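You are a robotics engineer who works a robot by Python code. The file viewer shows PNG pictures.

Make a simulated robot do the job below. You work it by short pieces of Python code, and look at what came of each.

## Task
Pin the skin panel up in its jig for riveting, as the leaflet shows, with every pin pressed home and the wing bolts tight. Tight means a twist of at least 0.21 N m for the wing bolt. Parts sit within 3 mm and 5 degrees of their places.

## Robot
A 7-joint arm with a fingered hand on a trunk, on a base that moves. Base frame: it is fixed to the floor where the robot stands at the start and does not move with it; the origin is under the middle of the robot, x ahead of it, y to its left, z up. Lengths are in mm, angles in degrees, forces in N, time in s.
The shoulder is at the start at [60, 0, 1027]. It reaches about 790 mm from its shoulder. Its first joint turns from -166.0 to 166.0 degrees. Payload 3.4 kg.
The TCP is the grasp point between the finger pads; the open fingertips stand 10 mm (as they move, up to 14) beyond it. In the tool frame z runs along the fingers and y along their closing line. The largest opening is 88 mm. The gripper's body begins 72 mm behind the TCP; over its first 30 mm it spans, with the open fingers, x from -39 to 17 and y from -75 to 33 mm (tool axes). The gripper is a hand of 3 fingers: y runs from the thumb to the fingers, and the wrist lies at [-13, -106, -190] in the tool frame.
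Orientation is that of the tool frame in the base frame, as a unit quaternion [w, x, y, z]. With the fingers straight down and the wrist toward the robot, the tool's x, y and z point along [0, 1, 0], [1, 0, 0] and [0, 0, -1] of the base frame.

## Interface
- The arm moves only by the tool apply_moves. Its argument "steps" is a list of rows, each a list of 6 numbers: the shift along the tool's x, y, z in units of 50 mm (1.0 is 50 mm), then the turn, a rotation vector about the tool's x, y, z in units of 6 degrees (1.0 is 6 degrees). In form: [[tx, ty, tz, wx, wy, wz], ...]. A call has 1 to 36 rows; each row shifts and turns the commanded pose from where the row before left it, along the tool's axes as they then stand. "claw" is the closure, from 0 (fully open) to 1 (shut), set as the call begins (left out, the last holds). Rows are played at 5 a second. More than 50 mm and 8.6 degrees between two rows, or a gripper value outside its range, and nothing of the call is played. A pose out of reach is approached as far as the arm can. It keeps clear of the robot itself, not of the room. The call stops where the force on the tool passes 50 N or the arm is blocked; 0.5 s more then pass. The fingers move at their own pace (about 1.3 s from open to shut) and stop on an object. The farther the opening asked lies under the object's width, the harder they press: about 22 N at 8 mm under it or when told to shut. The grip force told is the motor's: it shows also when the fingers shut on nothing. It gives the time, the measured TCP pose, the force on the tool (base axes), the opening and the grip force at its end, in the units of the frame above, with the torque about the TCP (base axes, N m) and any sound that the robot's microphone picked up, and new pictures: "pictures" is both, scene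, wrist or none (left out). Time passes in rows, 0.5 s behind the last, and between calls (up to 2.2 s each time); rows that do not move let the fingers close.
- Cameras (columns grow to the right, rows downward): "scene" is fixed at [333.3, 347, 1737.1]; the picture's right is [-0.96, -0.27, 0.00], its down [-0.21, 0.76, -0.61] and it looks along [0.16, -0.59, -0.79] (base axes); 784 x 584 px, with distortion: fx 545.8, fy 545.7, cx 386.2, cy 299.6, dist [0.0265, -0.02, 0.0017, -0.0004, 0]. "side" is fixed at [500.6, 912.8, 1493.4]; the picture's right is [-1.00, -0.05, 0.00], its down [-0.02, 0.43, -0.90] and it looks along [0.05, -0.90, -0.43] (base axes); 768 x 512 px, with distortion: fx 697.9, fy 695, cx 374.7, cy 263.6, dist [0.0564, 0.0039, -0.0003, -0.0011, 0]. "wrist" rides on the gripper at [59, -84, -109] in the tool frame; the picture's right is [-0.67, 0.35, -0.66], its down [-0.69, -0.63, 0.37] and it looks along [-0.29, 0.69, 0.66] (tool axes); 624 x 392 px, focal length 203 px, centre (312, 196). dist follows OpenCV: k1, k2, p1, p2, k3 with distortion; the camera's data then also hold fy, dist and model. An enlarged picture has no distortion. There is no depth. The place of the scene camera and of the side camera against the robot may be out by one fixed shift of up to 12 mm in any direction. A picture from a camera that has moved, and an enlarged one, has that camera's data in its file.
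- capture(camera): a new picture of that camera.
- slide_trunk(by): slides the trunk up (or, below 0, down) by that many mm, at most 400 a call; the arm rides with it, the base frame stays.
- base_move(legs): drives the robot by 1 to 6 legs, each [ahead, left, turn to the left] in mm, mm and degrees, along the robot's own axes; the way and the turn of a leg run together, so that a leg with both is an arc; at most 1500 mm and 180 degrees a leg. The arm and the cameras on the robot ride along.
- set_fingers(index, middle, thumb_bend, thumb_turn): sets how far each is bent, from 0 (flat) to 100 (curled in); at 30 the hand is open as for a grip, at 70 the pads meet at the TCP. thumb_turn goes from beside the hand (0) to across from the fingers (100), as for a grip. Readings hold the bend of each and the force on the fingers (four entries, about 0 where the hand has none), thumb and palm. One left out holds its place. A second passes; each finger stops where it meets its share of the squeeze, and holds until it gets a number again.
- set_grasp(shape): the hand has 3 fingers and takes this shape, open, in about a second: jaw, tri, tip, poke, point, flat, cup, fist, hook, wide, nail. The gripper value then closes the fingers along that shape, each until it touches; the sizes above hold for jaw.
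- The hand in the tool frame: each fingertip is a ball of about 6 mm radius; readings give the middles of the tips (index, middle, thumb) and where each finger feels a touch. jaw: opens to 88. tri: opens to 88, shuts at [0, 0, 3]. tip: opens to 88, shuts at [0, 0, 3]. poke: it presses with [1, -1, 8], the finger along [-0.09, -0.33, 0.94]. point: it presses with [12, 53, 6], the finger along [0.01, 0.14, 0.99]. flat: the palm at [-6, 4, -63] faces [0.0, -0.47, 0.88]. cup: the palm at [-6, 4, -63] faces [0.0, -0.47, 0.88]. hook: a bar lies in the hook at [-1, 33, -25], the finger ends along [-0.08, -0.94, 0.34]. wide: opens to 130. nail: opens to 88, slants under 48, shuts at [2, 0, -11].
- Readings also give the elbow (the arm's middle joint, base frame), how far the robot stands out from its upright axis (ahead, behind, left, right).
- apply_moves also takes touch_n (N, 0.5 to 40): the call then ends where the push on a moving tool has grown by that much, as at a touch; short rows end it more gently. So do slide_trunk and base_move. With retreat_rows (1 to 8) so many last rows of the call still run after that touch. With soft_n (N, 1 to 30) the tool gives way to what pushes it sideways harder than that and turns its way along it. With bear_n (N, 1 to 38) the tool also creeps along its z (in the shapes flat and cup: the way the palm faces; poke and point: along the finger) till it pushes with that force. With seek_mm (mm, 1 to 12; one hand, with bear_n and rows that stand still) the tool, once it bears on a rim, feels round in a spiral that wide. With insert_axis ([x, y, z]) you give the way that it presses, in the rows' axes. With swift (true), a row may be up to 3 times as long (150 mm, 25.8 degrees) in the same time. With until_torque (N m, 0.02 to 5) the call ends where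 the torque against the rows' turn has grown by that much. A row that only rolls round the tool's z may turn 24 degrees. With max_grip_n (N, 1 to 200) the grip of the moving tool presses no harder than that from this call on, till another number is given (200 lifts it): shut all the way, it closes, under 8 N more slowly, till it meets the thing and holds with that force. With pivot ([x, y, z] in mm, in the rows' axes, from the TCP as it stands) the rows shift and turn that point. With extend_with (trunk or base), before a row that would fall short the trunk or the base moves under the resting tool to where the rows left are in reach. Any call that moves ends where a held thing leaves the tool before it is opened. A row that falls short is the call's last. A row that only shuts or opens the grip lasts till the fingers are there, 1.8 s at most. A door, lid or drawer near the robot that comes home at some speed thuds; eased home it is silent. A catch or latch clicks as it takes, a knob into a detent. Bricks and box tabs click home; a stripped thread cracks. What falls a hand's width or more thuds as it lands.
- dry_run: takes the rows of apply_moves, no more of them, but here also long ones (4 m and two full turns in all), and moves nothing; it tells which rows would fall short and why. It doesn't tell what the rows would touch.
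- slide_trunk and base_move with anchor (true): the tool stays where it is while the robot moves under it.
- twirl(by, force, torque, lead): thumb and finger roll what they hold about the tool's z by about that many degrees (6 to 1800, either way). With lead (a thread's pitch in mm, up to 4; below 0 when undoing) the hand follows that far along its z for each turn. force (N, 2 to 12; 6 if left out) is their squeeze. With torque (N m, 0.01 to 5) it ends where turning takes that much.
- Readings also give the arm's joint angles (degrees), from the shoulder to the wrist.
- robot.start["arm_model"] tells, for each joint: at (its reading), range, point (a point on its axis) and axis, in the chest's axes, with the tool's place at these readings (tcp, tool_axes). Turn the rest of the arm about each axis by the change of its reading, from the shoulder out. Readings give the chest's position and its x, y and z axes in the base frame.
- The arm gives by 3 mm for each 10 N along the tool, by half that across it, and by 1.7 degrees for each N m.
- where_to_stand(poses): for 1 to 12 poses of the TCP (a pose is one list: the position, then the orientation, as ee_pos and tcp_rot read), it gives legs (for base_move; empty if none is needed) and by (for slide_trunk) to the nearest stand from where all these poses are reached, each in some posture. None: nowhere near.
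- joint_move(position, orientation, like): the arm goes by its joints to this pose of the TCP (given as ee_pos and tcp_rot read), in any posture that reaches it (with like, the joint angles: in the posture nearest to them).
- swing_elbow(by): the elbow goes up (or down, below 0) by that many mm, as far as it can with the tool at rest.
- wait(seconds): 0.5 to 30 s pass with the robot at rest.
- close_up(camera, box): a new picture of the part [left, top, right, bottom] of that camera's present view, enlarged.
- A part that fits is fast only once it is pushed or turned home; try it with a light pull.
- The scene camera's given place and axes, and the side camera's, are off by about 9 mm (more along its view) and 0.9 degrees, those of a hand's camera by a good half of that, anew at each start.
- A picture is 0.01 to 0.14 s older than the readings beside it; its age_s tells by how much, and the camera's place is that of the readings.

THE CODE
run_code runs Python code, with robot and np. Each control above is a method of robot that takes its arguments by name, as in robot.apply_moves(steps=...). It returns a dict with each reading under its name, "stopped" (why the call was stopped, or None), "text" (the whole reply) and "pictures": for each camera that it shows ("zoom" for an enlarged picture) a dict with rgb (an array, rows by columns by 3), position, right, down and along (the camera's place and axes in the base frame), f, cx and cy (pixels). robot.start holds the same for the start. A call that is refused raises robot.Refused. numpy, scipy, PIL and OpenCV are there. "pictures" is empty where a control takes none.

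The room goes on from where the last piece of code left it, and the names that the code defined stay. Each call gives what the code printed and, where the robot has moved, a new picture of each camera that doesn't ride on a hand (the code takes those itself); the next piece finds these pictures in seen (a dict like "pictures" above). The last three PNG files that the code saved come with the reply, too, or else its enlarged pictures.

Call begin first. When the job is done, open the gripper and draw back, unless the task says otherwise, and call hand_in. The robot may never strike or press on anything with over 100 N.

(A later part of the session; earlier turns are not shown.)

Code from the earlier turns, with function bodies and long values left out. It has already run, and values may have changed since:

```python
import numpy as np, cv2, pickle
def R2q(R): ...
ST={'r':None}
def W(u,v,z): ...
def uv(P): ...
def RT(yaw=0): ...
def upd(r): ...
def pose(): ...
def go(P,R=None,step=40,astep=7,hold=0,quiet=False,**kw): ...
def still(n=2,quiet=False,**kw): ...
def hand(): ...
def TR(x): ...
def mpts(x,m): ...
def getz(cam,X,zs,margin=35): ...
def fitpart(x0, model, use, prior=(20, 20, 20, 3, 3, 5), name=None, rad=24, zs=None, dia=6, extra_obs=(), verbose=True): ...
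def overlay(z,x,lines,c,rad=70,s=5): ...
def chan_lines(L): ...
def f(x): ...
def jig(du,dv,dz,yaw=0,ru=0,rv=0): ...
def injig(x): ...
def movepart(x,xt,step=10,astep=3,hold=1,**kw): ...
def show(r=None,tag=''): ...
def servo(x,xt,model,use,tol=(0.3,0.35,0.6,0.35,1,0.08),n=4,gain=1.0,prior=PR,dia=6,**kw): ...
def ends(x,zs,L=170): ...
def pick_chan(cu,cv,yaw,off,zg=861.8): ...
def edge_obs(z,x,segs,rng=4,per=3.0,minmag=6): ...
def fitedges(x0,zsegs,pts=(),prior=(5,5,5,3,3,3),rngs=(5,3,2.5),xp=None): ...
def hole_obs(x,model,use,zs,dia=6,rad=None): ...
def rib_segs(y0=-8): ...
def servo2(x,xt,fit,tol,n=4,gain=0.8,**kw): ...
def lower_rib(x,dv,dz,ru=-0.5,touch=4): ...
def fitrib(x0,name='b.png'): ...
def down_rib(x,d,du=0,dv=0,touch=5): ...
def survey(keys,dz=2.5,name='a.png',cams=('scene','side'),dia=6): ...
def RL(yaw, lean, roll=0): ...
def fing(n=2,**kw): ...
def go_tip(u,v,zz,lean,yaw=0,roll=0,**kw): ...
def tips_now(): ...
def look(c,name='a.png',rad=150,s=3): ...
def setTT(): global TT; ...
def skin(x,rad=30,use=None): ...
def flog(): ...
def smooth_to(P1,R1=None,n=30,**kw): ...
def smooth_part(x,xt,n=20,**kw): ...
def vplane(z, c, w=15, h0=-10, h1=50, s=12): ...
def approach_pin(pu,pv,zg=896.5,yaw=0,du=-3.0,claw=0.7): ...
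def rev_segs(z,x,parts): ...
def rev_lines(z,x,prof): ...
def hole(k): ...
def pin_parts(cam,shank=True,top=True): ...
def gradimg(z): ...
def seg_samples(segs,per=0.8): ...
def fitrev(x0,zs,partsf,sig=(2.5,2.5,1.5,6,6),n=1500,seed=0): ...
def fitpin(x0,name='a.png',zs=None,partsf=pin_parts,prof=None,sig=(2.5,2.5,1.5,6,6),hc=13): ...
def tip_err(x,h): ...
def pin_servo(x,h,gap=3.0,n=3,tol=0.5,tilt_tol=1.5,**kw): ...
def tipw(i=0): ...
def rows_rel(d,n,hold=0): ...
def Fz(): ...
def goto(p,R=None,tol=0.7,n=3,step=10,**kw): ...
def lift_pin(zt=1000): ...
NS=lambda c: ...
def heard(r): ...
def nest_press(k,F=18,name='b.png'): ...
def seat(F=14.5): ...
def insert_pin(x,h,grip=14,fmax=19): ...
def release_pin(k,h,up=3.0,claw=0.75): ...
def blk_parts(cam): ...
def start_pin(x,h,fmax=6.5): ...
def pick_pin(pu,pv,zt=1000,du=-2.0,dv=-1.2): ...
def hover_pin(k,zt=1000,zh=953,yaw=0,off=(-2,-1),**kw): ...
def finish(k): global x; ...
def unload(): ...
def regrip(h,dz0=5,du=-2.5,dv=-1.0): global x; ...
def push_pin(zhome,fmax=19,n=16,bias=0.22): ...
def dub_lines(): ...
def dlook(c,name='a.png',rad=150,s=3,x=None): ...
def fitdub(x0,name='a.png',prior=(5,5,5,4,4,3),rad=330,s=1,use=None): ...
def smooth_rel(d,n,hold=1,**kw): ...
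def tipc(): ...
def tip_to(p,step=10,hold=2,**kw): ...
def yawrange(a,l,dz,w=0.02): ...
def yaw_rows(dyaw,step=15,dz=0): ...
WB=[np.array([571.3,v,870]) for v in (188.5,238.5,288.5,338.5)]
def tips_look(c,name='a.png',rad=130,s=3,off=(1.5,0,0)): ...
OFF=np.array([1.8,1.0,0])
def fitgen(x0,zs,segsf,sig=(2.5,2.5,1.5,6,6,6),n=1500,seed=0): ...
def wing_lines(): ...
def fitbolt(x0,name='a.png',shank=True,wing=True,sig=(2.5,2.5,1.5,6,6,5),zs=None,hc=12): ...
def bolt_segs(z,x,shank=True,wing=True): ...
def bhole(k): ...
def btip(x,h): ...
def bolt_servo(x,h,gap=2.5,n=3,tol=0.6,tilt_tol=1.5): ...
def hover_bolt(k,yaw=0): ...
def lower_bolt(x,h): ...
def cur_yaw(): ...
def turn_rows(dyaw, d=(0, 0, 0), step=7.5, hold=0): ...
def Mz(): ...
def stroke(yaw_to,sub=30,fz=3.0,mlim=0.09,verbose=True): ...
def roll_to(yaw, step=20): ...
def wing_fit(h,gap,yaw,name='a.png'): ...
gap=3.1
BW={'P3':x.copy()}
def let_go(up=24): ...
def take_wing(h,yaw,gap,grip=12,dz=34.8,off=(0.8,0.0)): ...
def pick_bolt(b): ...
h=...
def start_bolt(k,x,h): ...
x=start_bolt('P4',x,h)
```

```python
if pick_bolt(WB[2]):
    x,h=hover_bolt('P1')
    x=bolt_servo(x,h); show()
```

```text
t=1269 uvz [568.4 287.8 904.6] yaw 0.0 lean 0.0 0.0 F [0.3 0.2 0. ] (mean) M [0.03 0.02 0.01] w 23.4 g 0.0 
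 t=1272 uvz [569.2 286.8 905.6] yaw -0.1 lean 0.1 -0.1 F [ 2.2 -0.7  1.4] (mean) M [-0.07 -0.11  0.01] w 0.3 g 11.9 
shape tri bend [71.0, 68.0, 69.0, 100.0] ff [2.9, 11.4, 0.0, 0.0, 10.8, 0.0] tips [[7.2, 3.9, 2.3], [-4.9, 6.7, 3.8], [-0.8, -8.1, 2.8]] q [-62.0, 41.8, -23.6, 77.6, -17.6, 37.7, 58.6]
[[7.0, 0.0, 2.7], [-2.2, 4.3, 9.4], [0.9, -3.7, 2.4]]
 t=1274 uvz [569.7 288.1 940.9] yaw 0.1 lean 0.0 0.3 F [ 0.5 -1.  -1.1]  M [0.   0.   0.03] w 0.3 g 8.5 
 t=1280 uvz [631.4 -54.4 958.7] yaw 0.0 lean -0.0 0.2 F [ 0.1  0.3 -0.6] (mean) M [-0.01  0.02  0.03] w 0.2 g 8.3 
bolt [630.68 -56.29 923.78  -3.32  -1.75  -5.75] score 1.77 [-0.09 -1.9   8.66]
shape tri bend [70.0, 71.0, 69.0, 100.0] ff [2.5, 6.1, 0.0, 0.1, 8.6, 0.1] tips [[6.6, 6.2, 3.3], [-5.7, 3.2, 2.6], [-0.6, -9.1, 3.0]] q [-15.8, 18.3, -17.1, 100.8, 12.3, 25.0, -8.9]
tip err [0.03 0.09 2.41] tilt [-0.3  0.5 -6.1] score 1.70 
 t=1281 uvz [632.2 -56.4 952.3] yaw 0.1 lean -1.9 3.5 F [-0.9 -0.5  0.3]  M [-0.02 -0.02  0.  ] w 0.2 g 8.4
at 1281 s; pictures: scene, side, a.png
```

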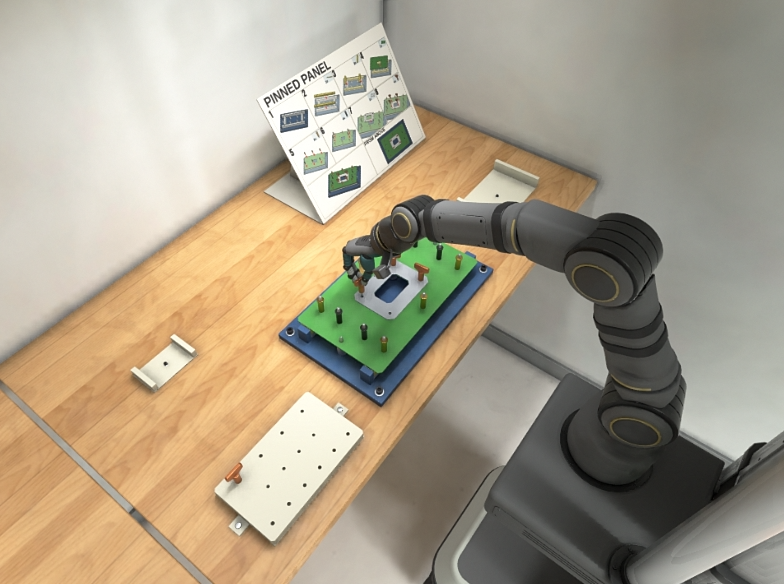

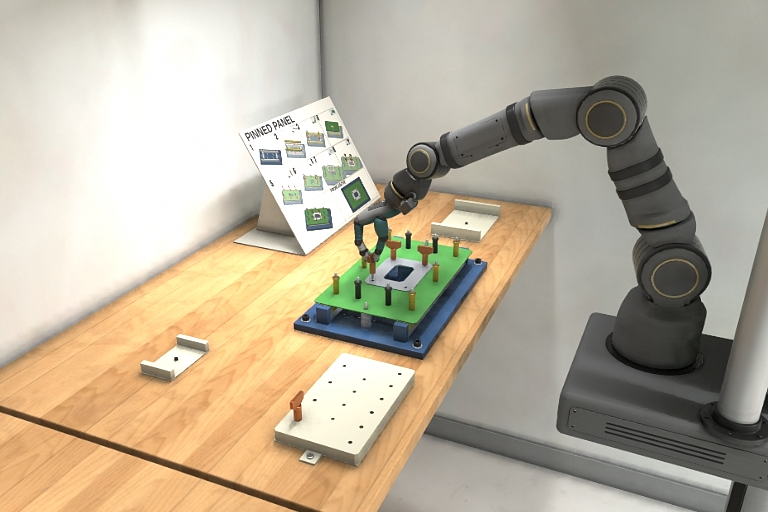

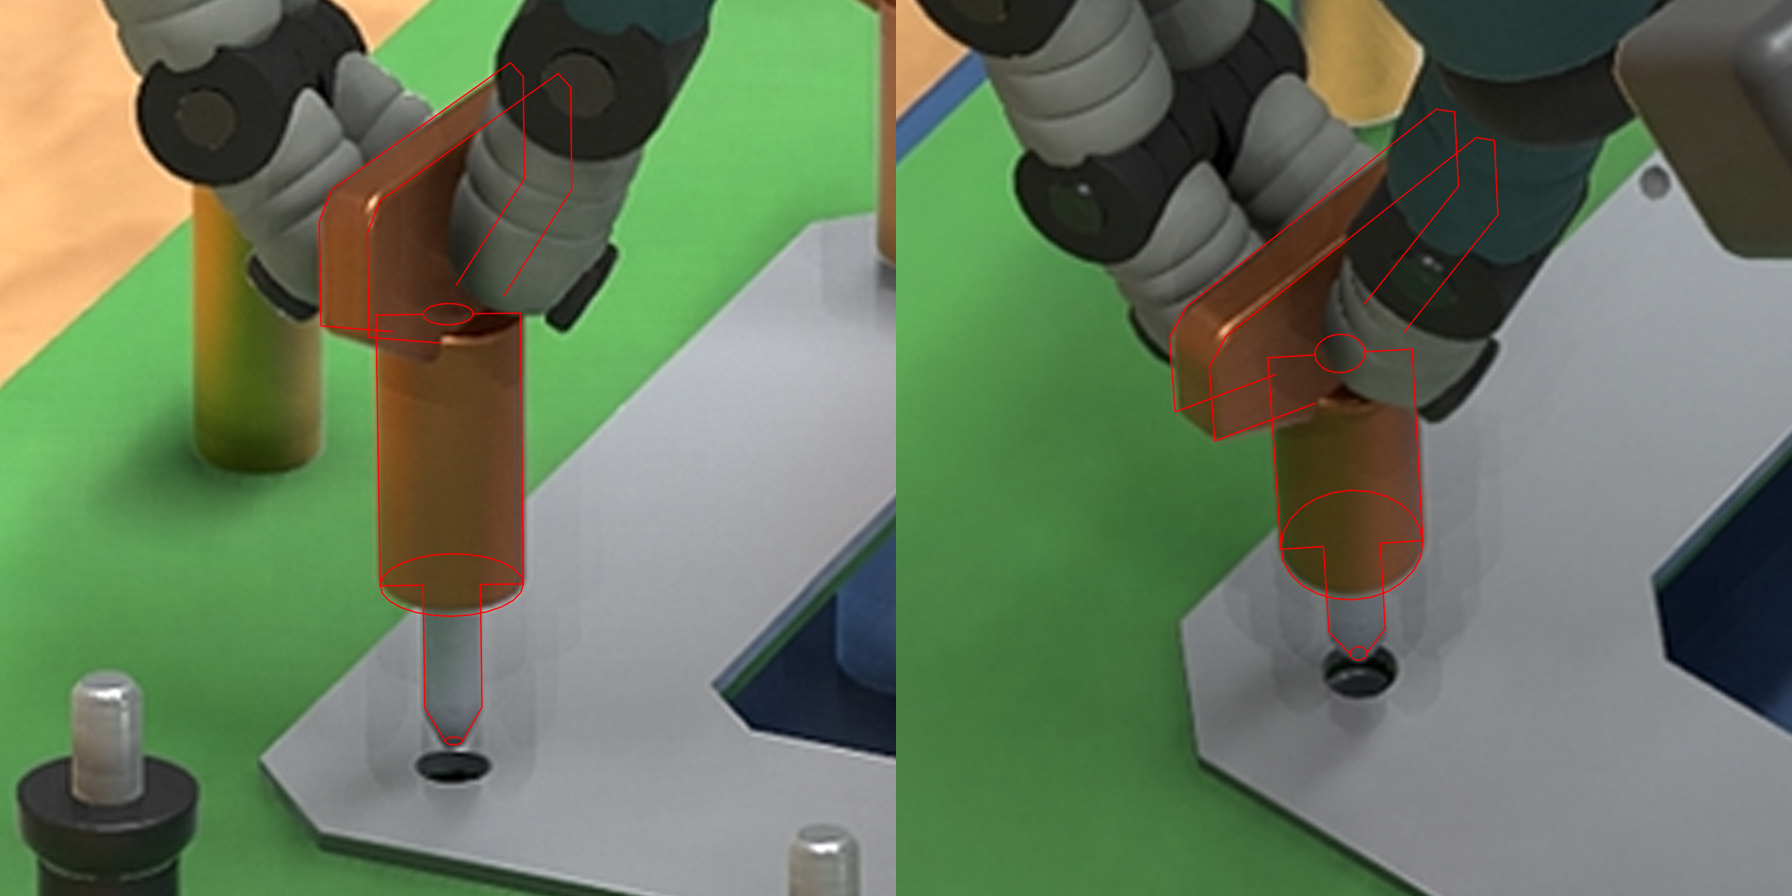

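```python
x=start_bolt('P1',x,h)
```

```text
t=1285 uvz [632.2 -56.2 939.2] yaw 0.1 lean -1.7 3.5 F [-0.8  1.2  1. ]  M [0.02 0.02 0.01] w 0.5 g 12.0 STOP:stopped in row 14: the force on the tool changed by as much as was asked; the commanded pose now lies on the row's line, as far along as the tool got
 t=1286 uvz [631.5 -56.4 939.2] yaw 0.1 lean -1.8 3.5 F [-0.3  0.5  3. ] (mean) M [-0.03  0.01  0.02] w 0.2 g 11.7 
shape tri bend [70.0, 71.0, 69.0, 100.0] ff [3.9, 8.7, 0.1, 0.1, 12.9, 0.0] tips [[7.4, 5.4, 2.9], [-5.7, 3.2, 2.6], [-0.6, -8.0, 2.2]] q [-13.1, 21.4, -16.3, 99.8, 22.0, 25.7, -16.9]
[631.42 -55.29 904.47   0.08   0.45  -6.79] score 1.54 gap 3.32
  yaw -30 [631.5 -56.4 939.3] F [ 0.1 -1.   3.8] Mz 0.03 [2.5, 9.9] 12.4 [70.0, 71.0, 70.0] [] 
  yaw -60 [631.2 -55.8 939.2] F [-1.3 -2.4  2.4] Mz 0.02 [3.2, 10.9] 11.8 [70.0, 71.0, 70.0] [] 
  yaw -90 [631.  -57.1 939.4] F [-3.1 -2.4  2.5] Mz 0.05 [3.3, 11.8] 11.4 [70.0, 71.0, 70.0] [] 
 t=1302 uvz [632.7 -55.8 937.4] yaw 90.0 lean 0.1 0.2 F [ 0.5 -0.4  0.1] (mean) M [-0.01  0.01 -0.02] w 0.1 g 11.9 
    [5.5, 5.4, 0.0, 0.0, 12.0, 0.0] [69.0, 70.0, 70.0, 100.0] [[7.7, 2.9, 3.0], [-7.0, 1.6, 3.2], [-0.5, -1.6, 1.9]]
  yaw 60 [631.8 -56.6 937. ] F [-0.4 -1.6  0.2] Mz -0.02 [3.4, 7.1] 12.6 [70.0, 69.0, 70.0] [] 
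  yaw 30 [631.6 -56.1 936.7] F [-0.5 -2.2 -0.1] Mz 0.04 [3.8, 7.1] 12.8 [70.0, 69.0, 70.0] [] 
  yaw 0 [631.2 -56.4 936.5] F [-2.  -3.8  0.2] Mz 0.04 [3.8, 6.4] 12.7 [71.0, 70.0, 70.0] [] 
  yaw -30 [631.  -57.1 936.9] F [-2.  -3.4  2.8] Mz 0.01 [4.5, 7.5] 13.1 [70.0, 70.0, 70.0] [] 
  yaw -60 [629.9 -58.6 937.5] F [-2.5 -0.8  2.9] Mz 0.03 [4.6, 7.2] 13.3 [70.0, 70.0, 70.0] [] 
  yaw -90 [629.8 -58.1 937.4] F [-4.3  2.4  1.8] Mz 0.01 [4.3, 7.0] 14.0 [70.0, 70.0, 70.0] [] 
[631.37 -55.11 904.07   0.03   0.3  -84.52] score 2.06 gap 2.91
at 1316 s; pictures: scene, side, a.png, b.png
```

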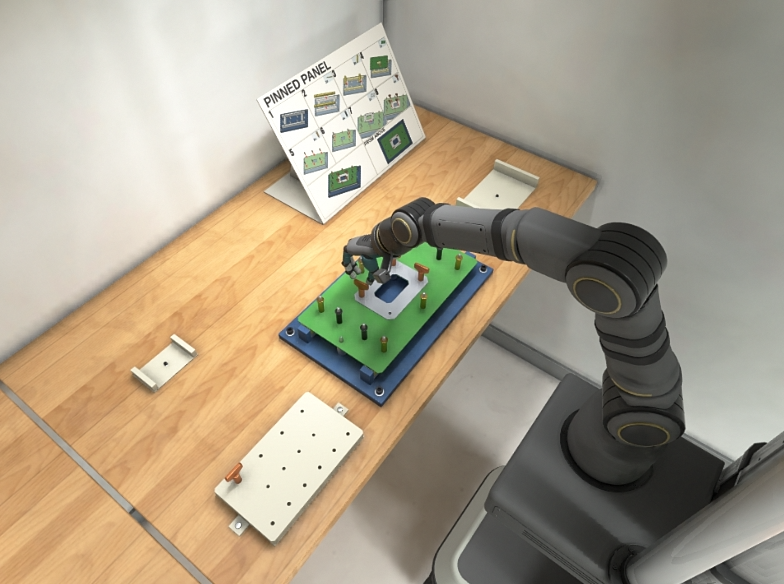

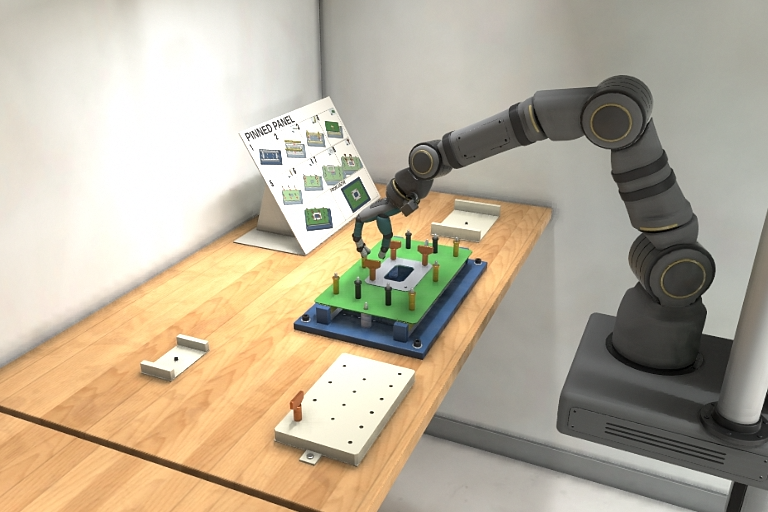

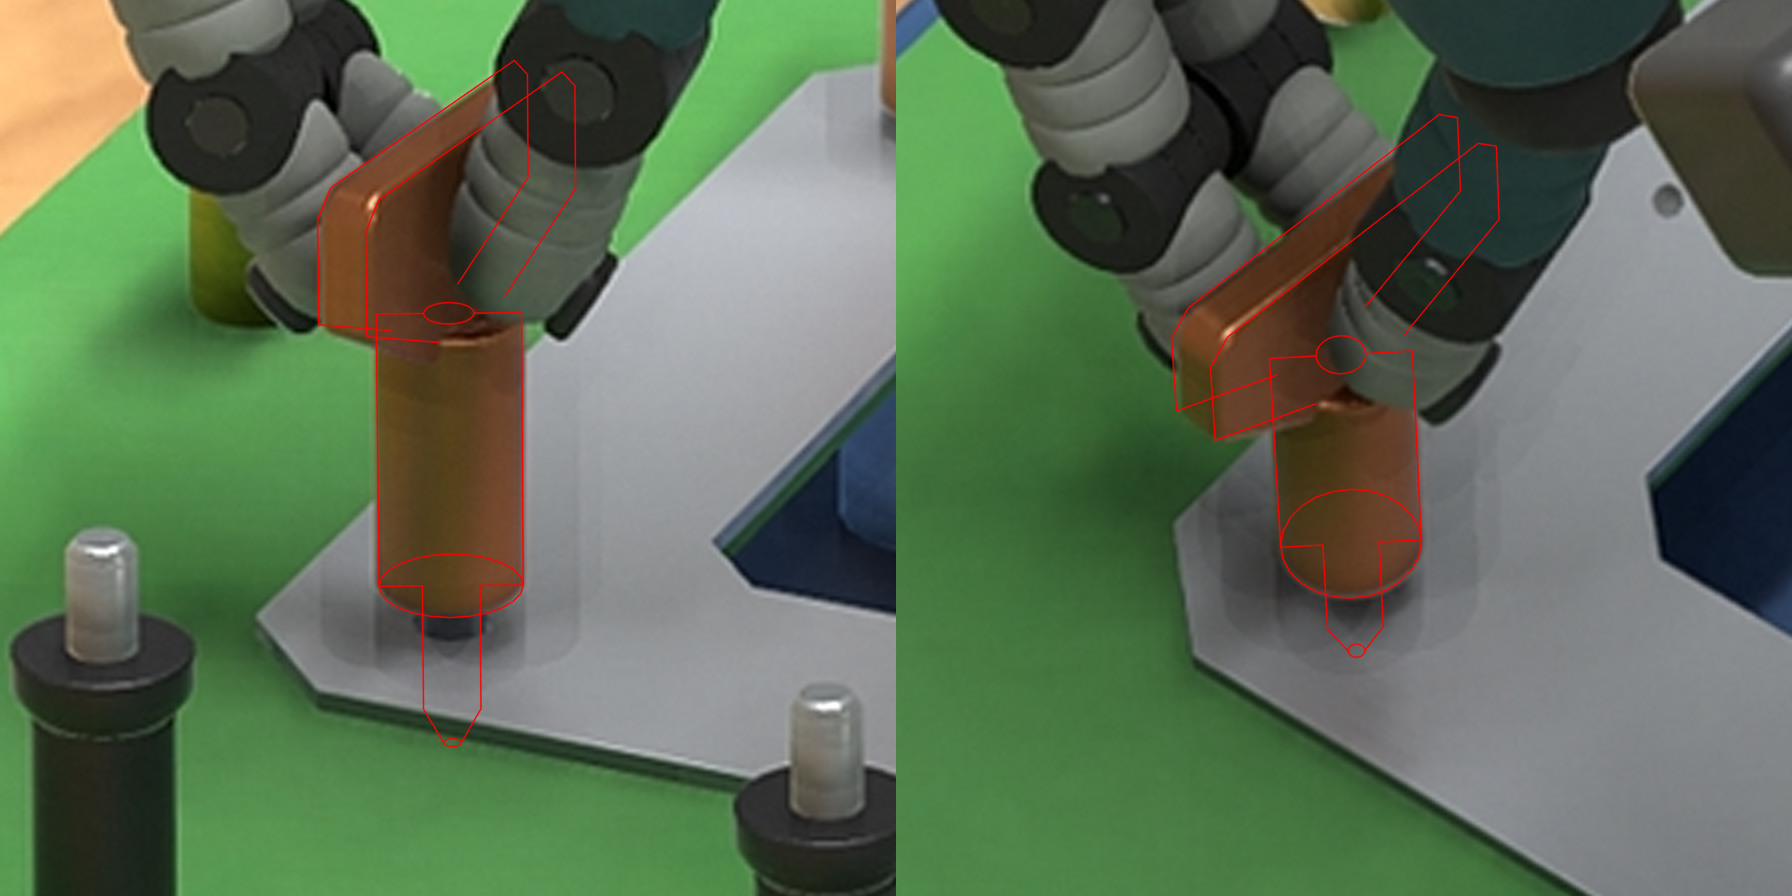

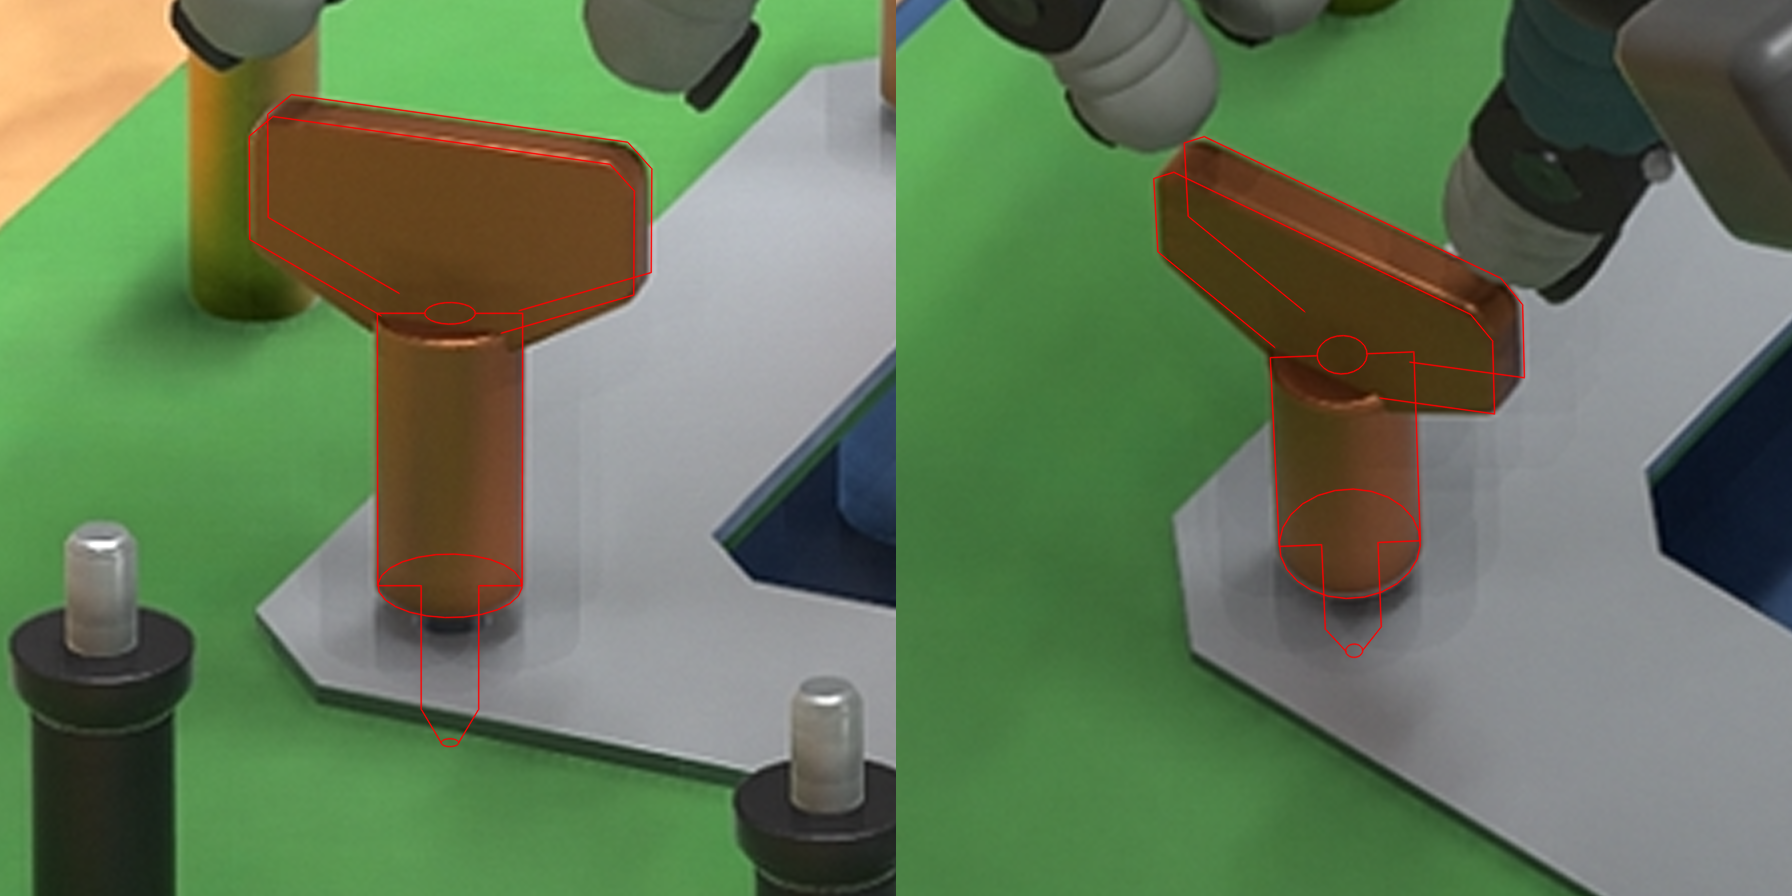

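```python
ok=pick_bolt(WB[3]); print(ok)
if ok:
    x,h=hover_bolt('P2')
```

```text
t=1325 uvz [570.6 338.  904.5] yaw 0.2 lean 0.1 -0.3 F [-0.1 -0.3 -0.1] (mean) M [-0.04  0.    0.04] w 19.4 g 0.1 
 t=1328 uvz [571.  337.7 904.6] yaw 0.2 lean 0.2 -0.4 F [ 0.6 -0.2  0.5] (mean) M [-0.05 -0.01 -0.01] w 0.2 g 11.4 
shape tri bend [69.0, 69.0, 70.0, 100.0] ff [5.3, 8.3, 0.0, 0.0, 11.9, 0.0] tips [[8.5, 4.4, 3.5], [-6.6, 6.9, 4.0], [0.2, -6.8, 3.0]] q [-65.7, 52.4, -28.9, 61.5, -8.1, 45.5, 55.6]
[[8.4, 0.4, 4.1], [-3.9, 3.8, 8.0], [0.3, -3.5, 2.7]]
 t=1330 uvz [570.  338.6 939.8] yaw 0.2 lean 0.1 -0.3 F [ 0.5  0.5 -1.1]  M [-0.02  0.06 -0.04] w 0.2 g 12.3 
True
 t=1337 uvz [564.4 -51.9 960.1] yaw -0.1 lean 0.2 0.3 F [ 0.2  0.2 -0.8] (mean) M [0.02 0.02 0.  ] w 0.2 g 12.2 
bolt [563.37 -54.91 925.71   0.57   2.89   3.95] score 1.81 [-0.46  0.63 10.72]
shape tri bend [70.0, 70.0, 70.0, 100.0] ff [7.6, 5.7, 0.0, 0.0, 13.3, 0.0] tips [[7.1, 4.3, 2.9], [-7.3, 6.2, 2.0], [-1.2, -6.1, 2.8]] q [-43.6, 5.6, -43.7, 117.9, 10.0, 21.1, -7.2]
at 1337 s; pictures: scene, side, a.png
```

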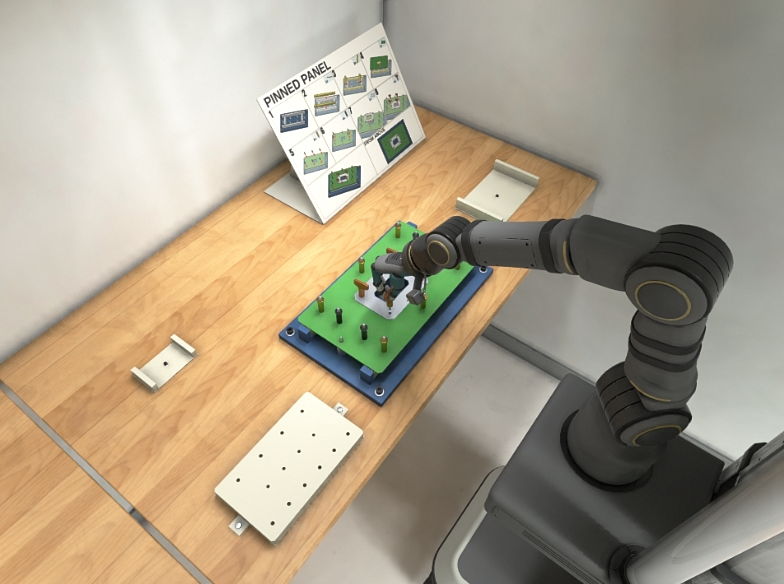

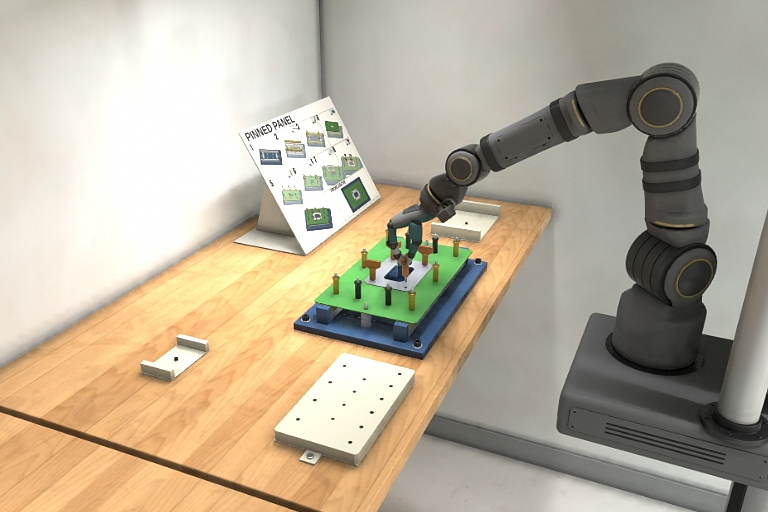

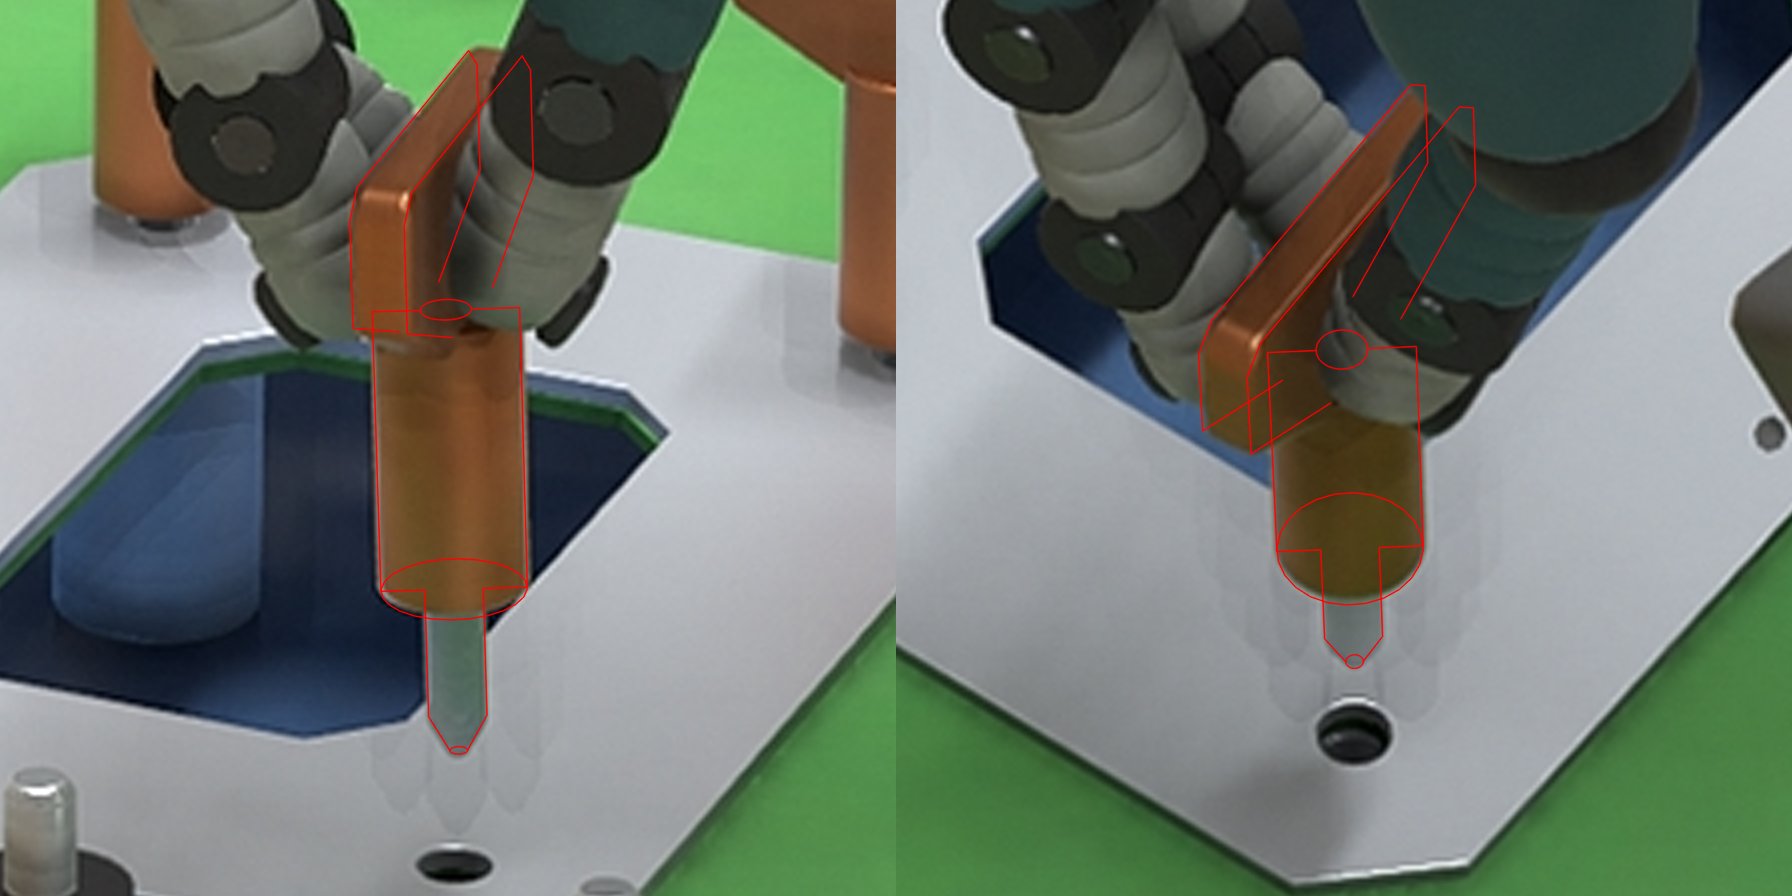

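```python
x=bolt_servo(x,h); show()
```

```text
tip err [-0.31 -0.56  2.51] tilt [-0.6 -0.1  4.7] score 1.85 
tip err [-0.07 -0.06  2.59] tilt [-0.  -0.2  4.7] score 1.85 
 t=1338 uvz [562.  -53.4 952.4] yaw -0.3 lean 3.0 0.6 F [ 0.3  0.2 -0.8]  M [0.02 0.01 0.01] w 0.2 g 11.6
at 1338 s; pictures: scene, side, a.png
```

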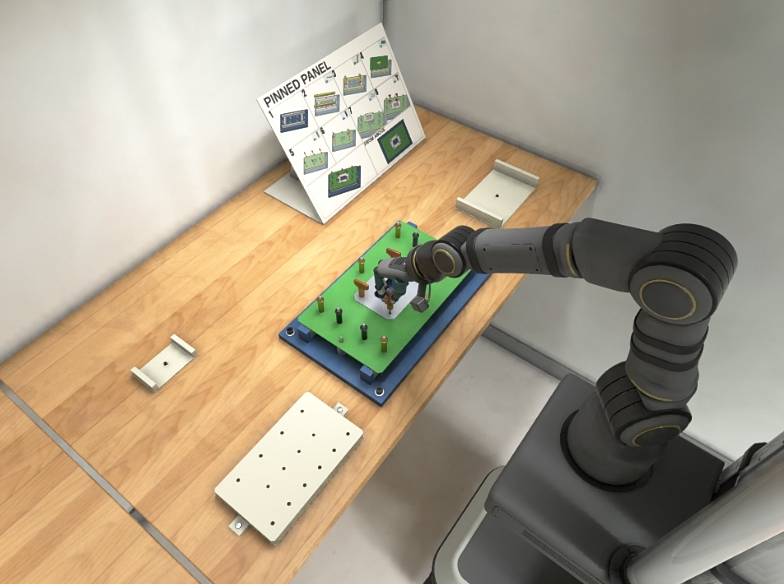

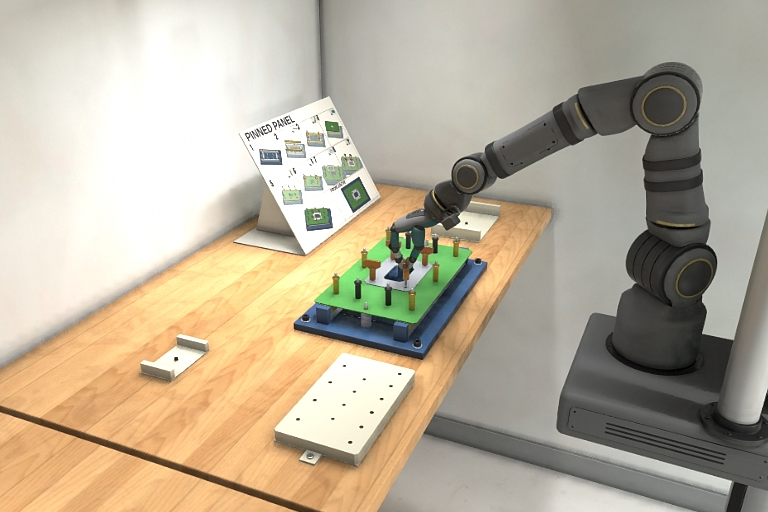

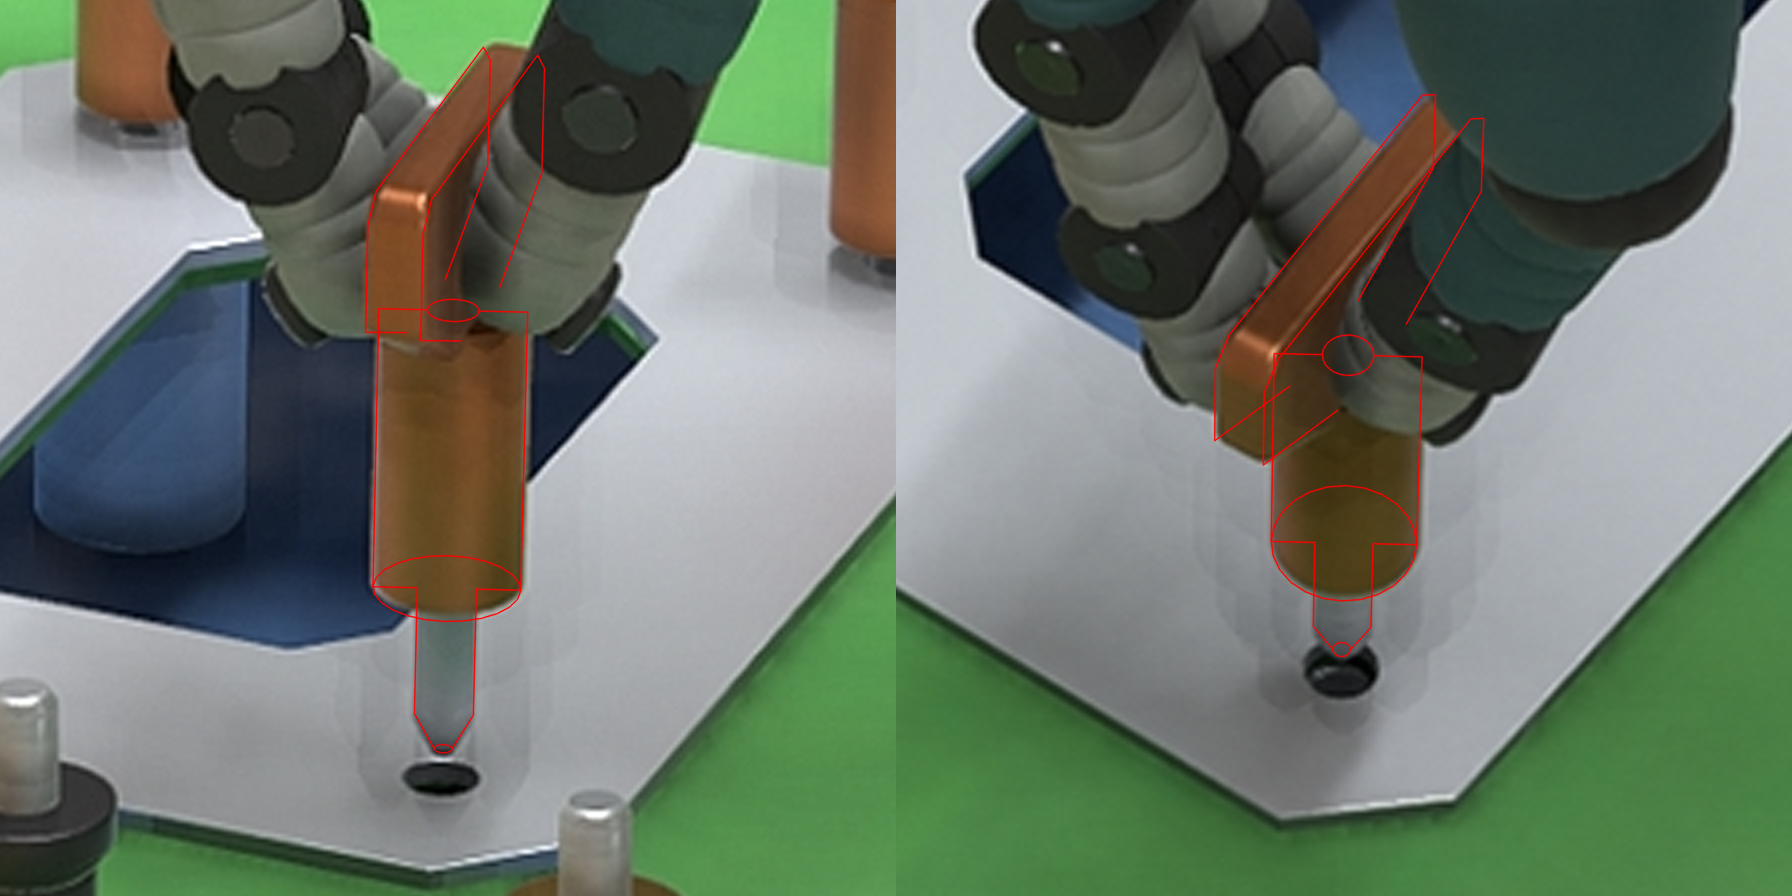

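```python
x=start_bolt('P2',x,h)
```

```text
t=1341 uvz [563.2 -54.6 939. ] yaw -0.1 lean 3.0 0.5 F [ 2.2  1.3 -1.3]  M [0.03 0.04 0.02] w 0.2 g 12.0 STOP:stopped in row 13: the force on the tool changed by as much as was asked; the commanded pose now lies on the row's line, as far along as the tool got
 t=1343 uvz [563.2 -54.9 938.9] yaw -0.3 lean 3.1 0.5 F [0.1 1.7 3.6] (mean) M [-0.01 -0.   -0.01] w 0.2 g 12.0 
shape tri bend [70.0, 70.0, 70.0, 100.0] ff [6.9, 11.3, 0.0, 0.0, 11.9, 0.1] tips [[7.2, 5.3, 4.3], [-7.4, 5.9, 3.2], [-1.2, -6.1, 2.8]] q [-40.0, 6.2, -40.1, 122.7, 17.4, 12.8, -14.5]
[563.37 -55.63 904.46  -0.59  -0.09   4.46] score 1.76 gap 3.45
  yaw -30 [563.6 -54.9 938.9] F [3.  0.1 3.7] Mz 0.02 [6.6, 11.4] 12.1 [70.0, 69.0, 70.0] [] 
  yaw -60 [563.2 -55.2 938.4] F [ 1.8 -3.2  4.5] Mz 0.00 [7.1, 9.7] 13.0 [70.0, 68.0, 70.0] [] 
  yaw -90 [563.6 -56.  939.2] F [ 0.3 -2.3  2.4] Mz 0.03 [7.2, 8.6] 13.5 [70.0, 68.0, 70.0] [] 
 t=1359 uvz [562.  -56.8 938.5] yaw 89.6 lean -0.0 0.1 F [-0.9 -0.2  0.2] (mean) M [-0.01  0.01  0.04] w 1.2 g 12.0 
    [4.7, 5.9, 0.0, 0.1, 10.8, 0.1] [70.0, 68.0, 70.0, 100.0] [[5.3, 1.4, 3.2], [-9.4, 3.9, 2.7], [-0.2, -3.5, 1.6]]
  yaw 60 [562.  -55.4 937.7] F [-0.6 -0.2  2.7] Mz 0.03 [5.0, 6.4] 11.2 [70.0, 69.0, 70.0] [] 
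  yaw 30 [562.  -55.1 937.8] F [ 0.7 -0.1  1.3] Mz 0.01 [5.0, 6.5] 11.2 [70.0, 68.0, 70.0] [] 
  yaw -0 [562.5 -55.3 939.8] F [ 0.9 -1.8  2.8] Mz 0.02 [4.9, 6.9] 11.5 [70.0, 68.0, 70.0] [] 
  yaw -30 [562.8 -55.4 939.8] F [ 0.9 -0.9  3.5] Mz -0.02 [5.5, 7.2] 10.8 [70.0, 68.0, 70.0] [] 
  yaw -60 [562.6 -55.6 939.6] F [ 0.9 -0.8  2.3] Mz 0.08 [5.0, 7.2] 11.5 [70.0, 68.0, 70.0] [] 
  yaw -90 [562.7 -55.6 939.6] F [ 1.3 -1.   1.5] Mz 0.00 [5.2, 7.3] 10.5 [70.0, 68.0, 70.0] [] 
[563.15 -55.23 904.2    0.11  -0.05 -79.84] score 2.11 gap 3.18
at 1372 s; pictures: scene, side, a.png, b.png
```

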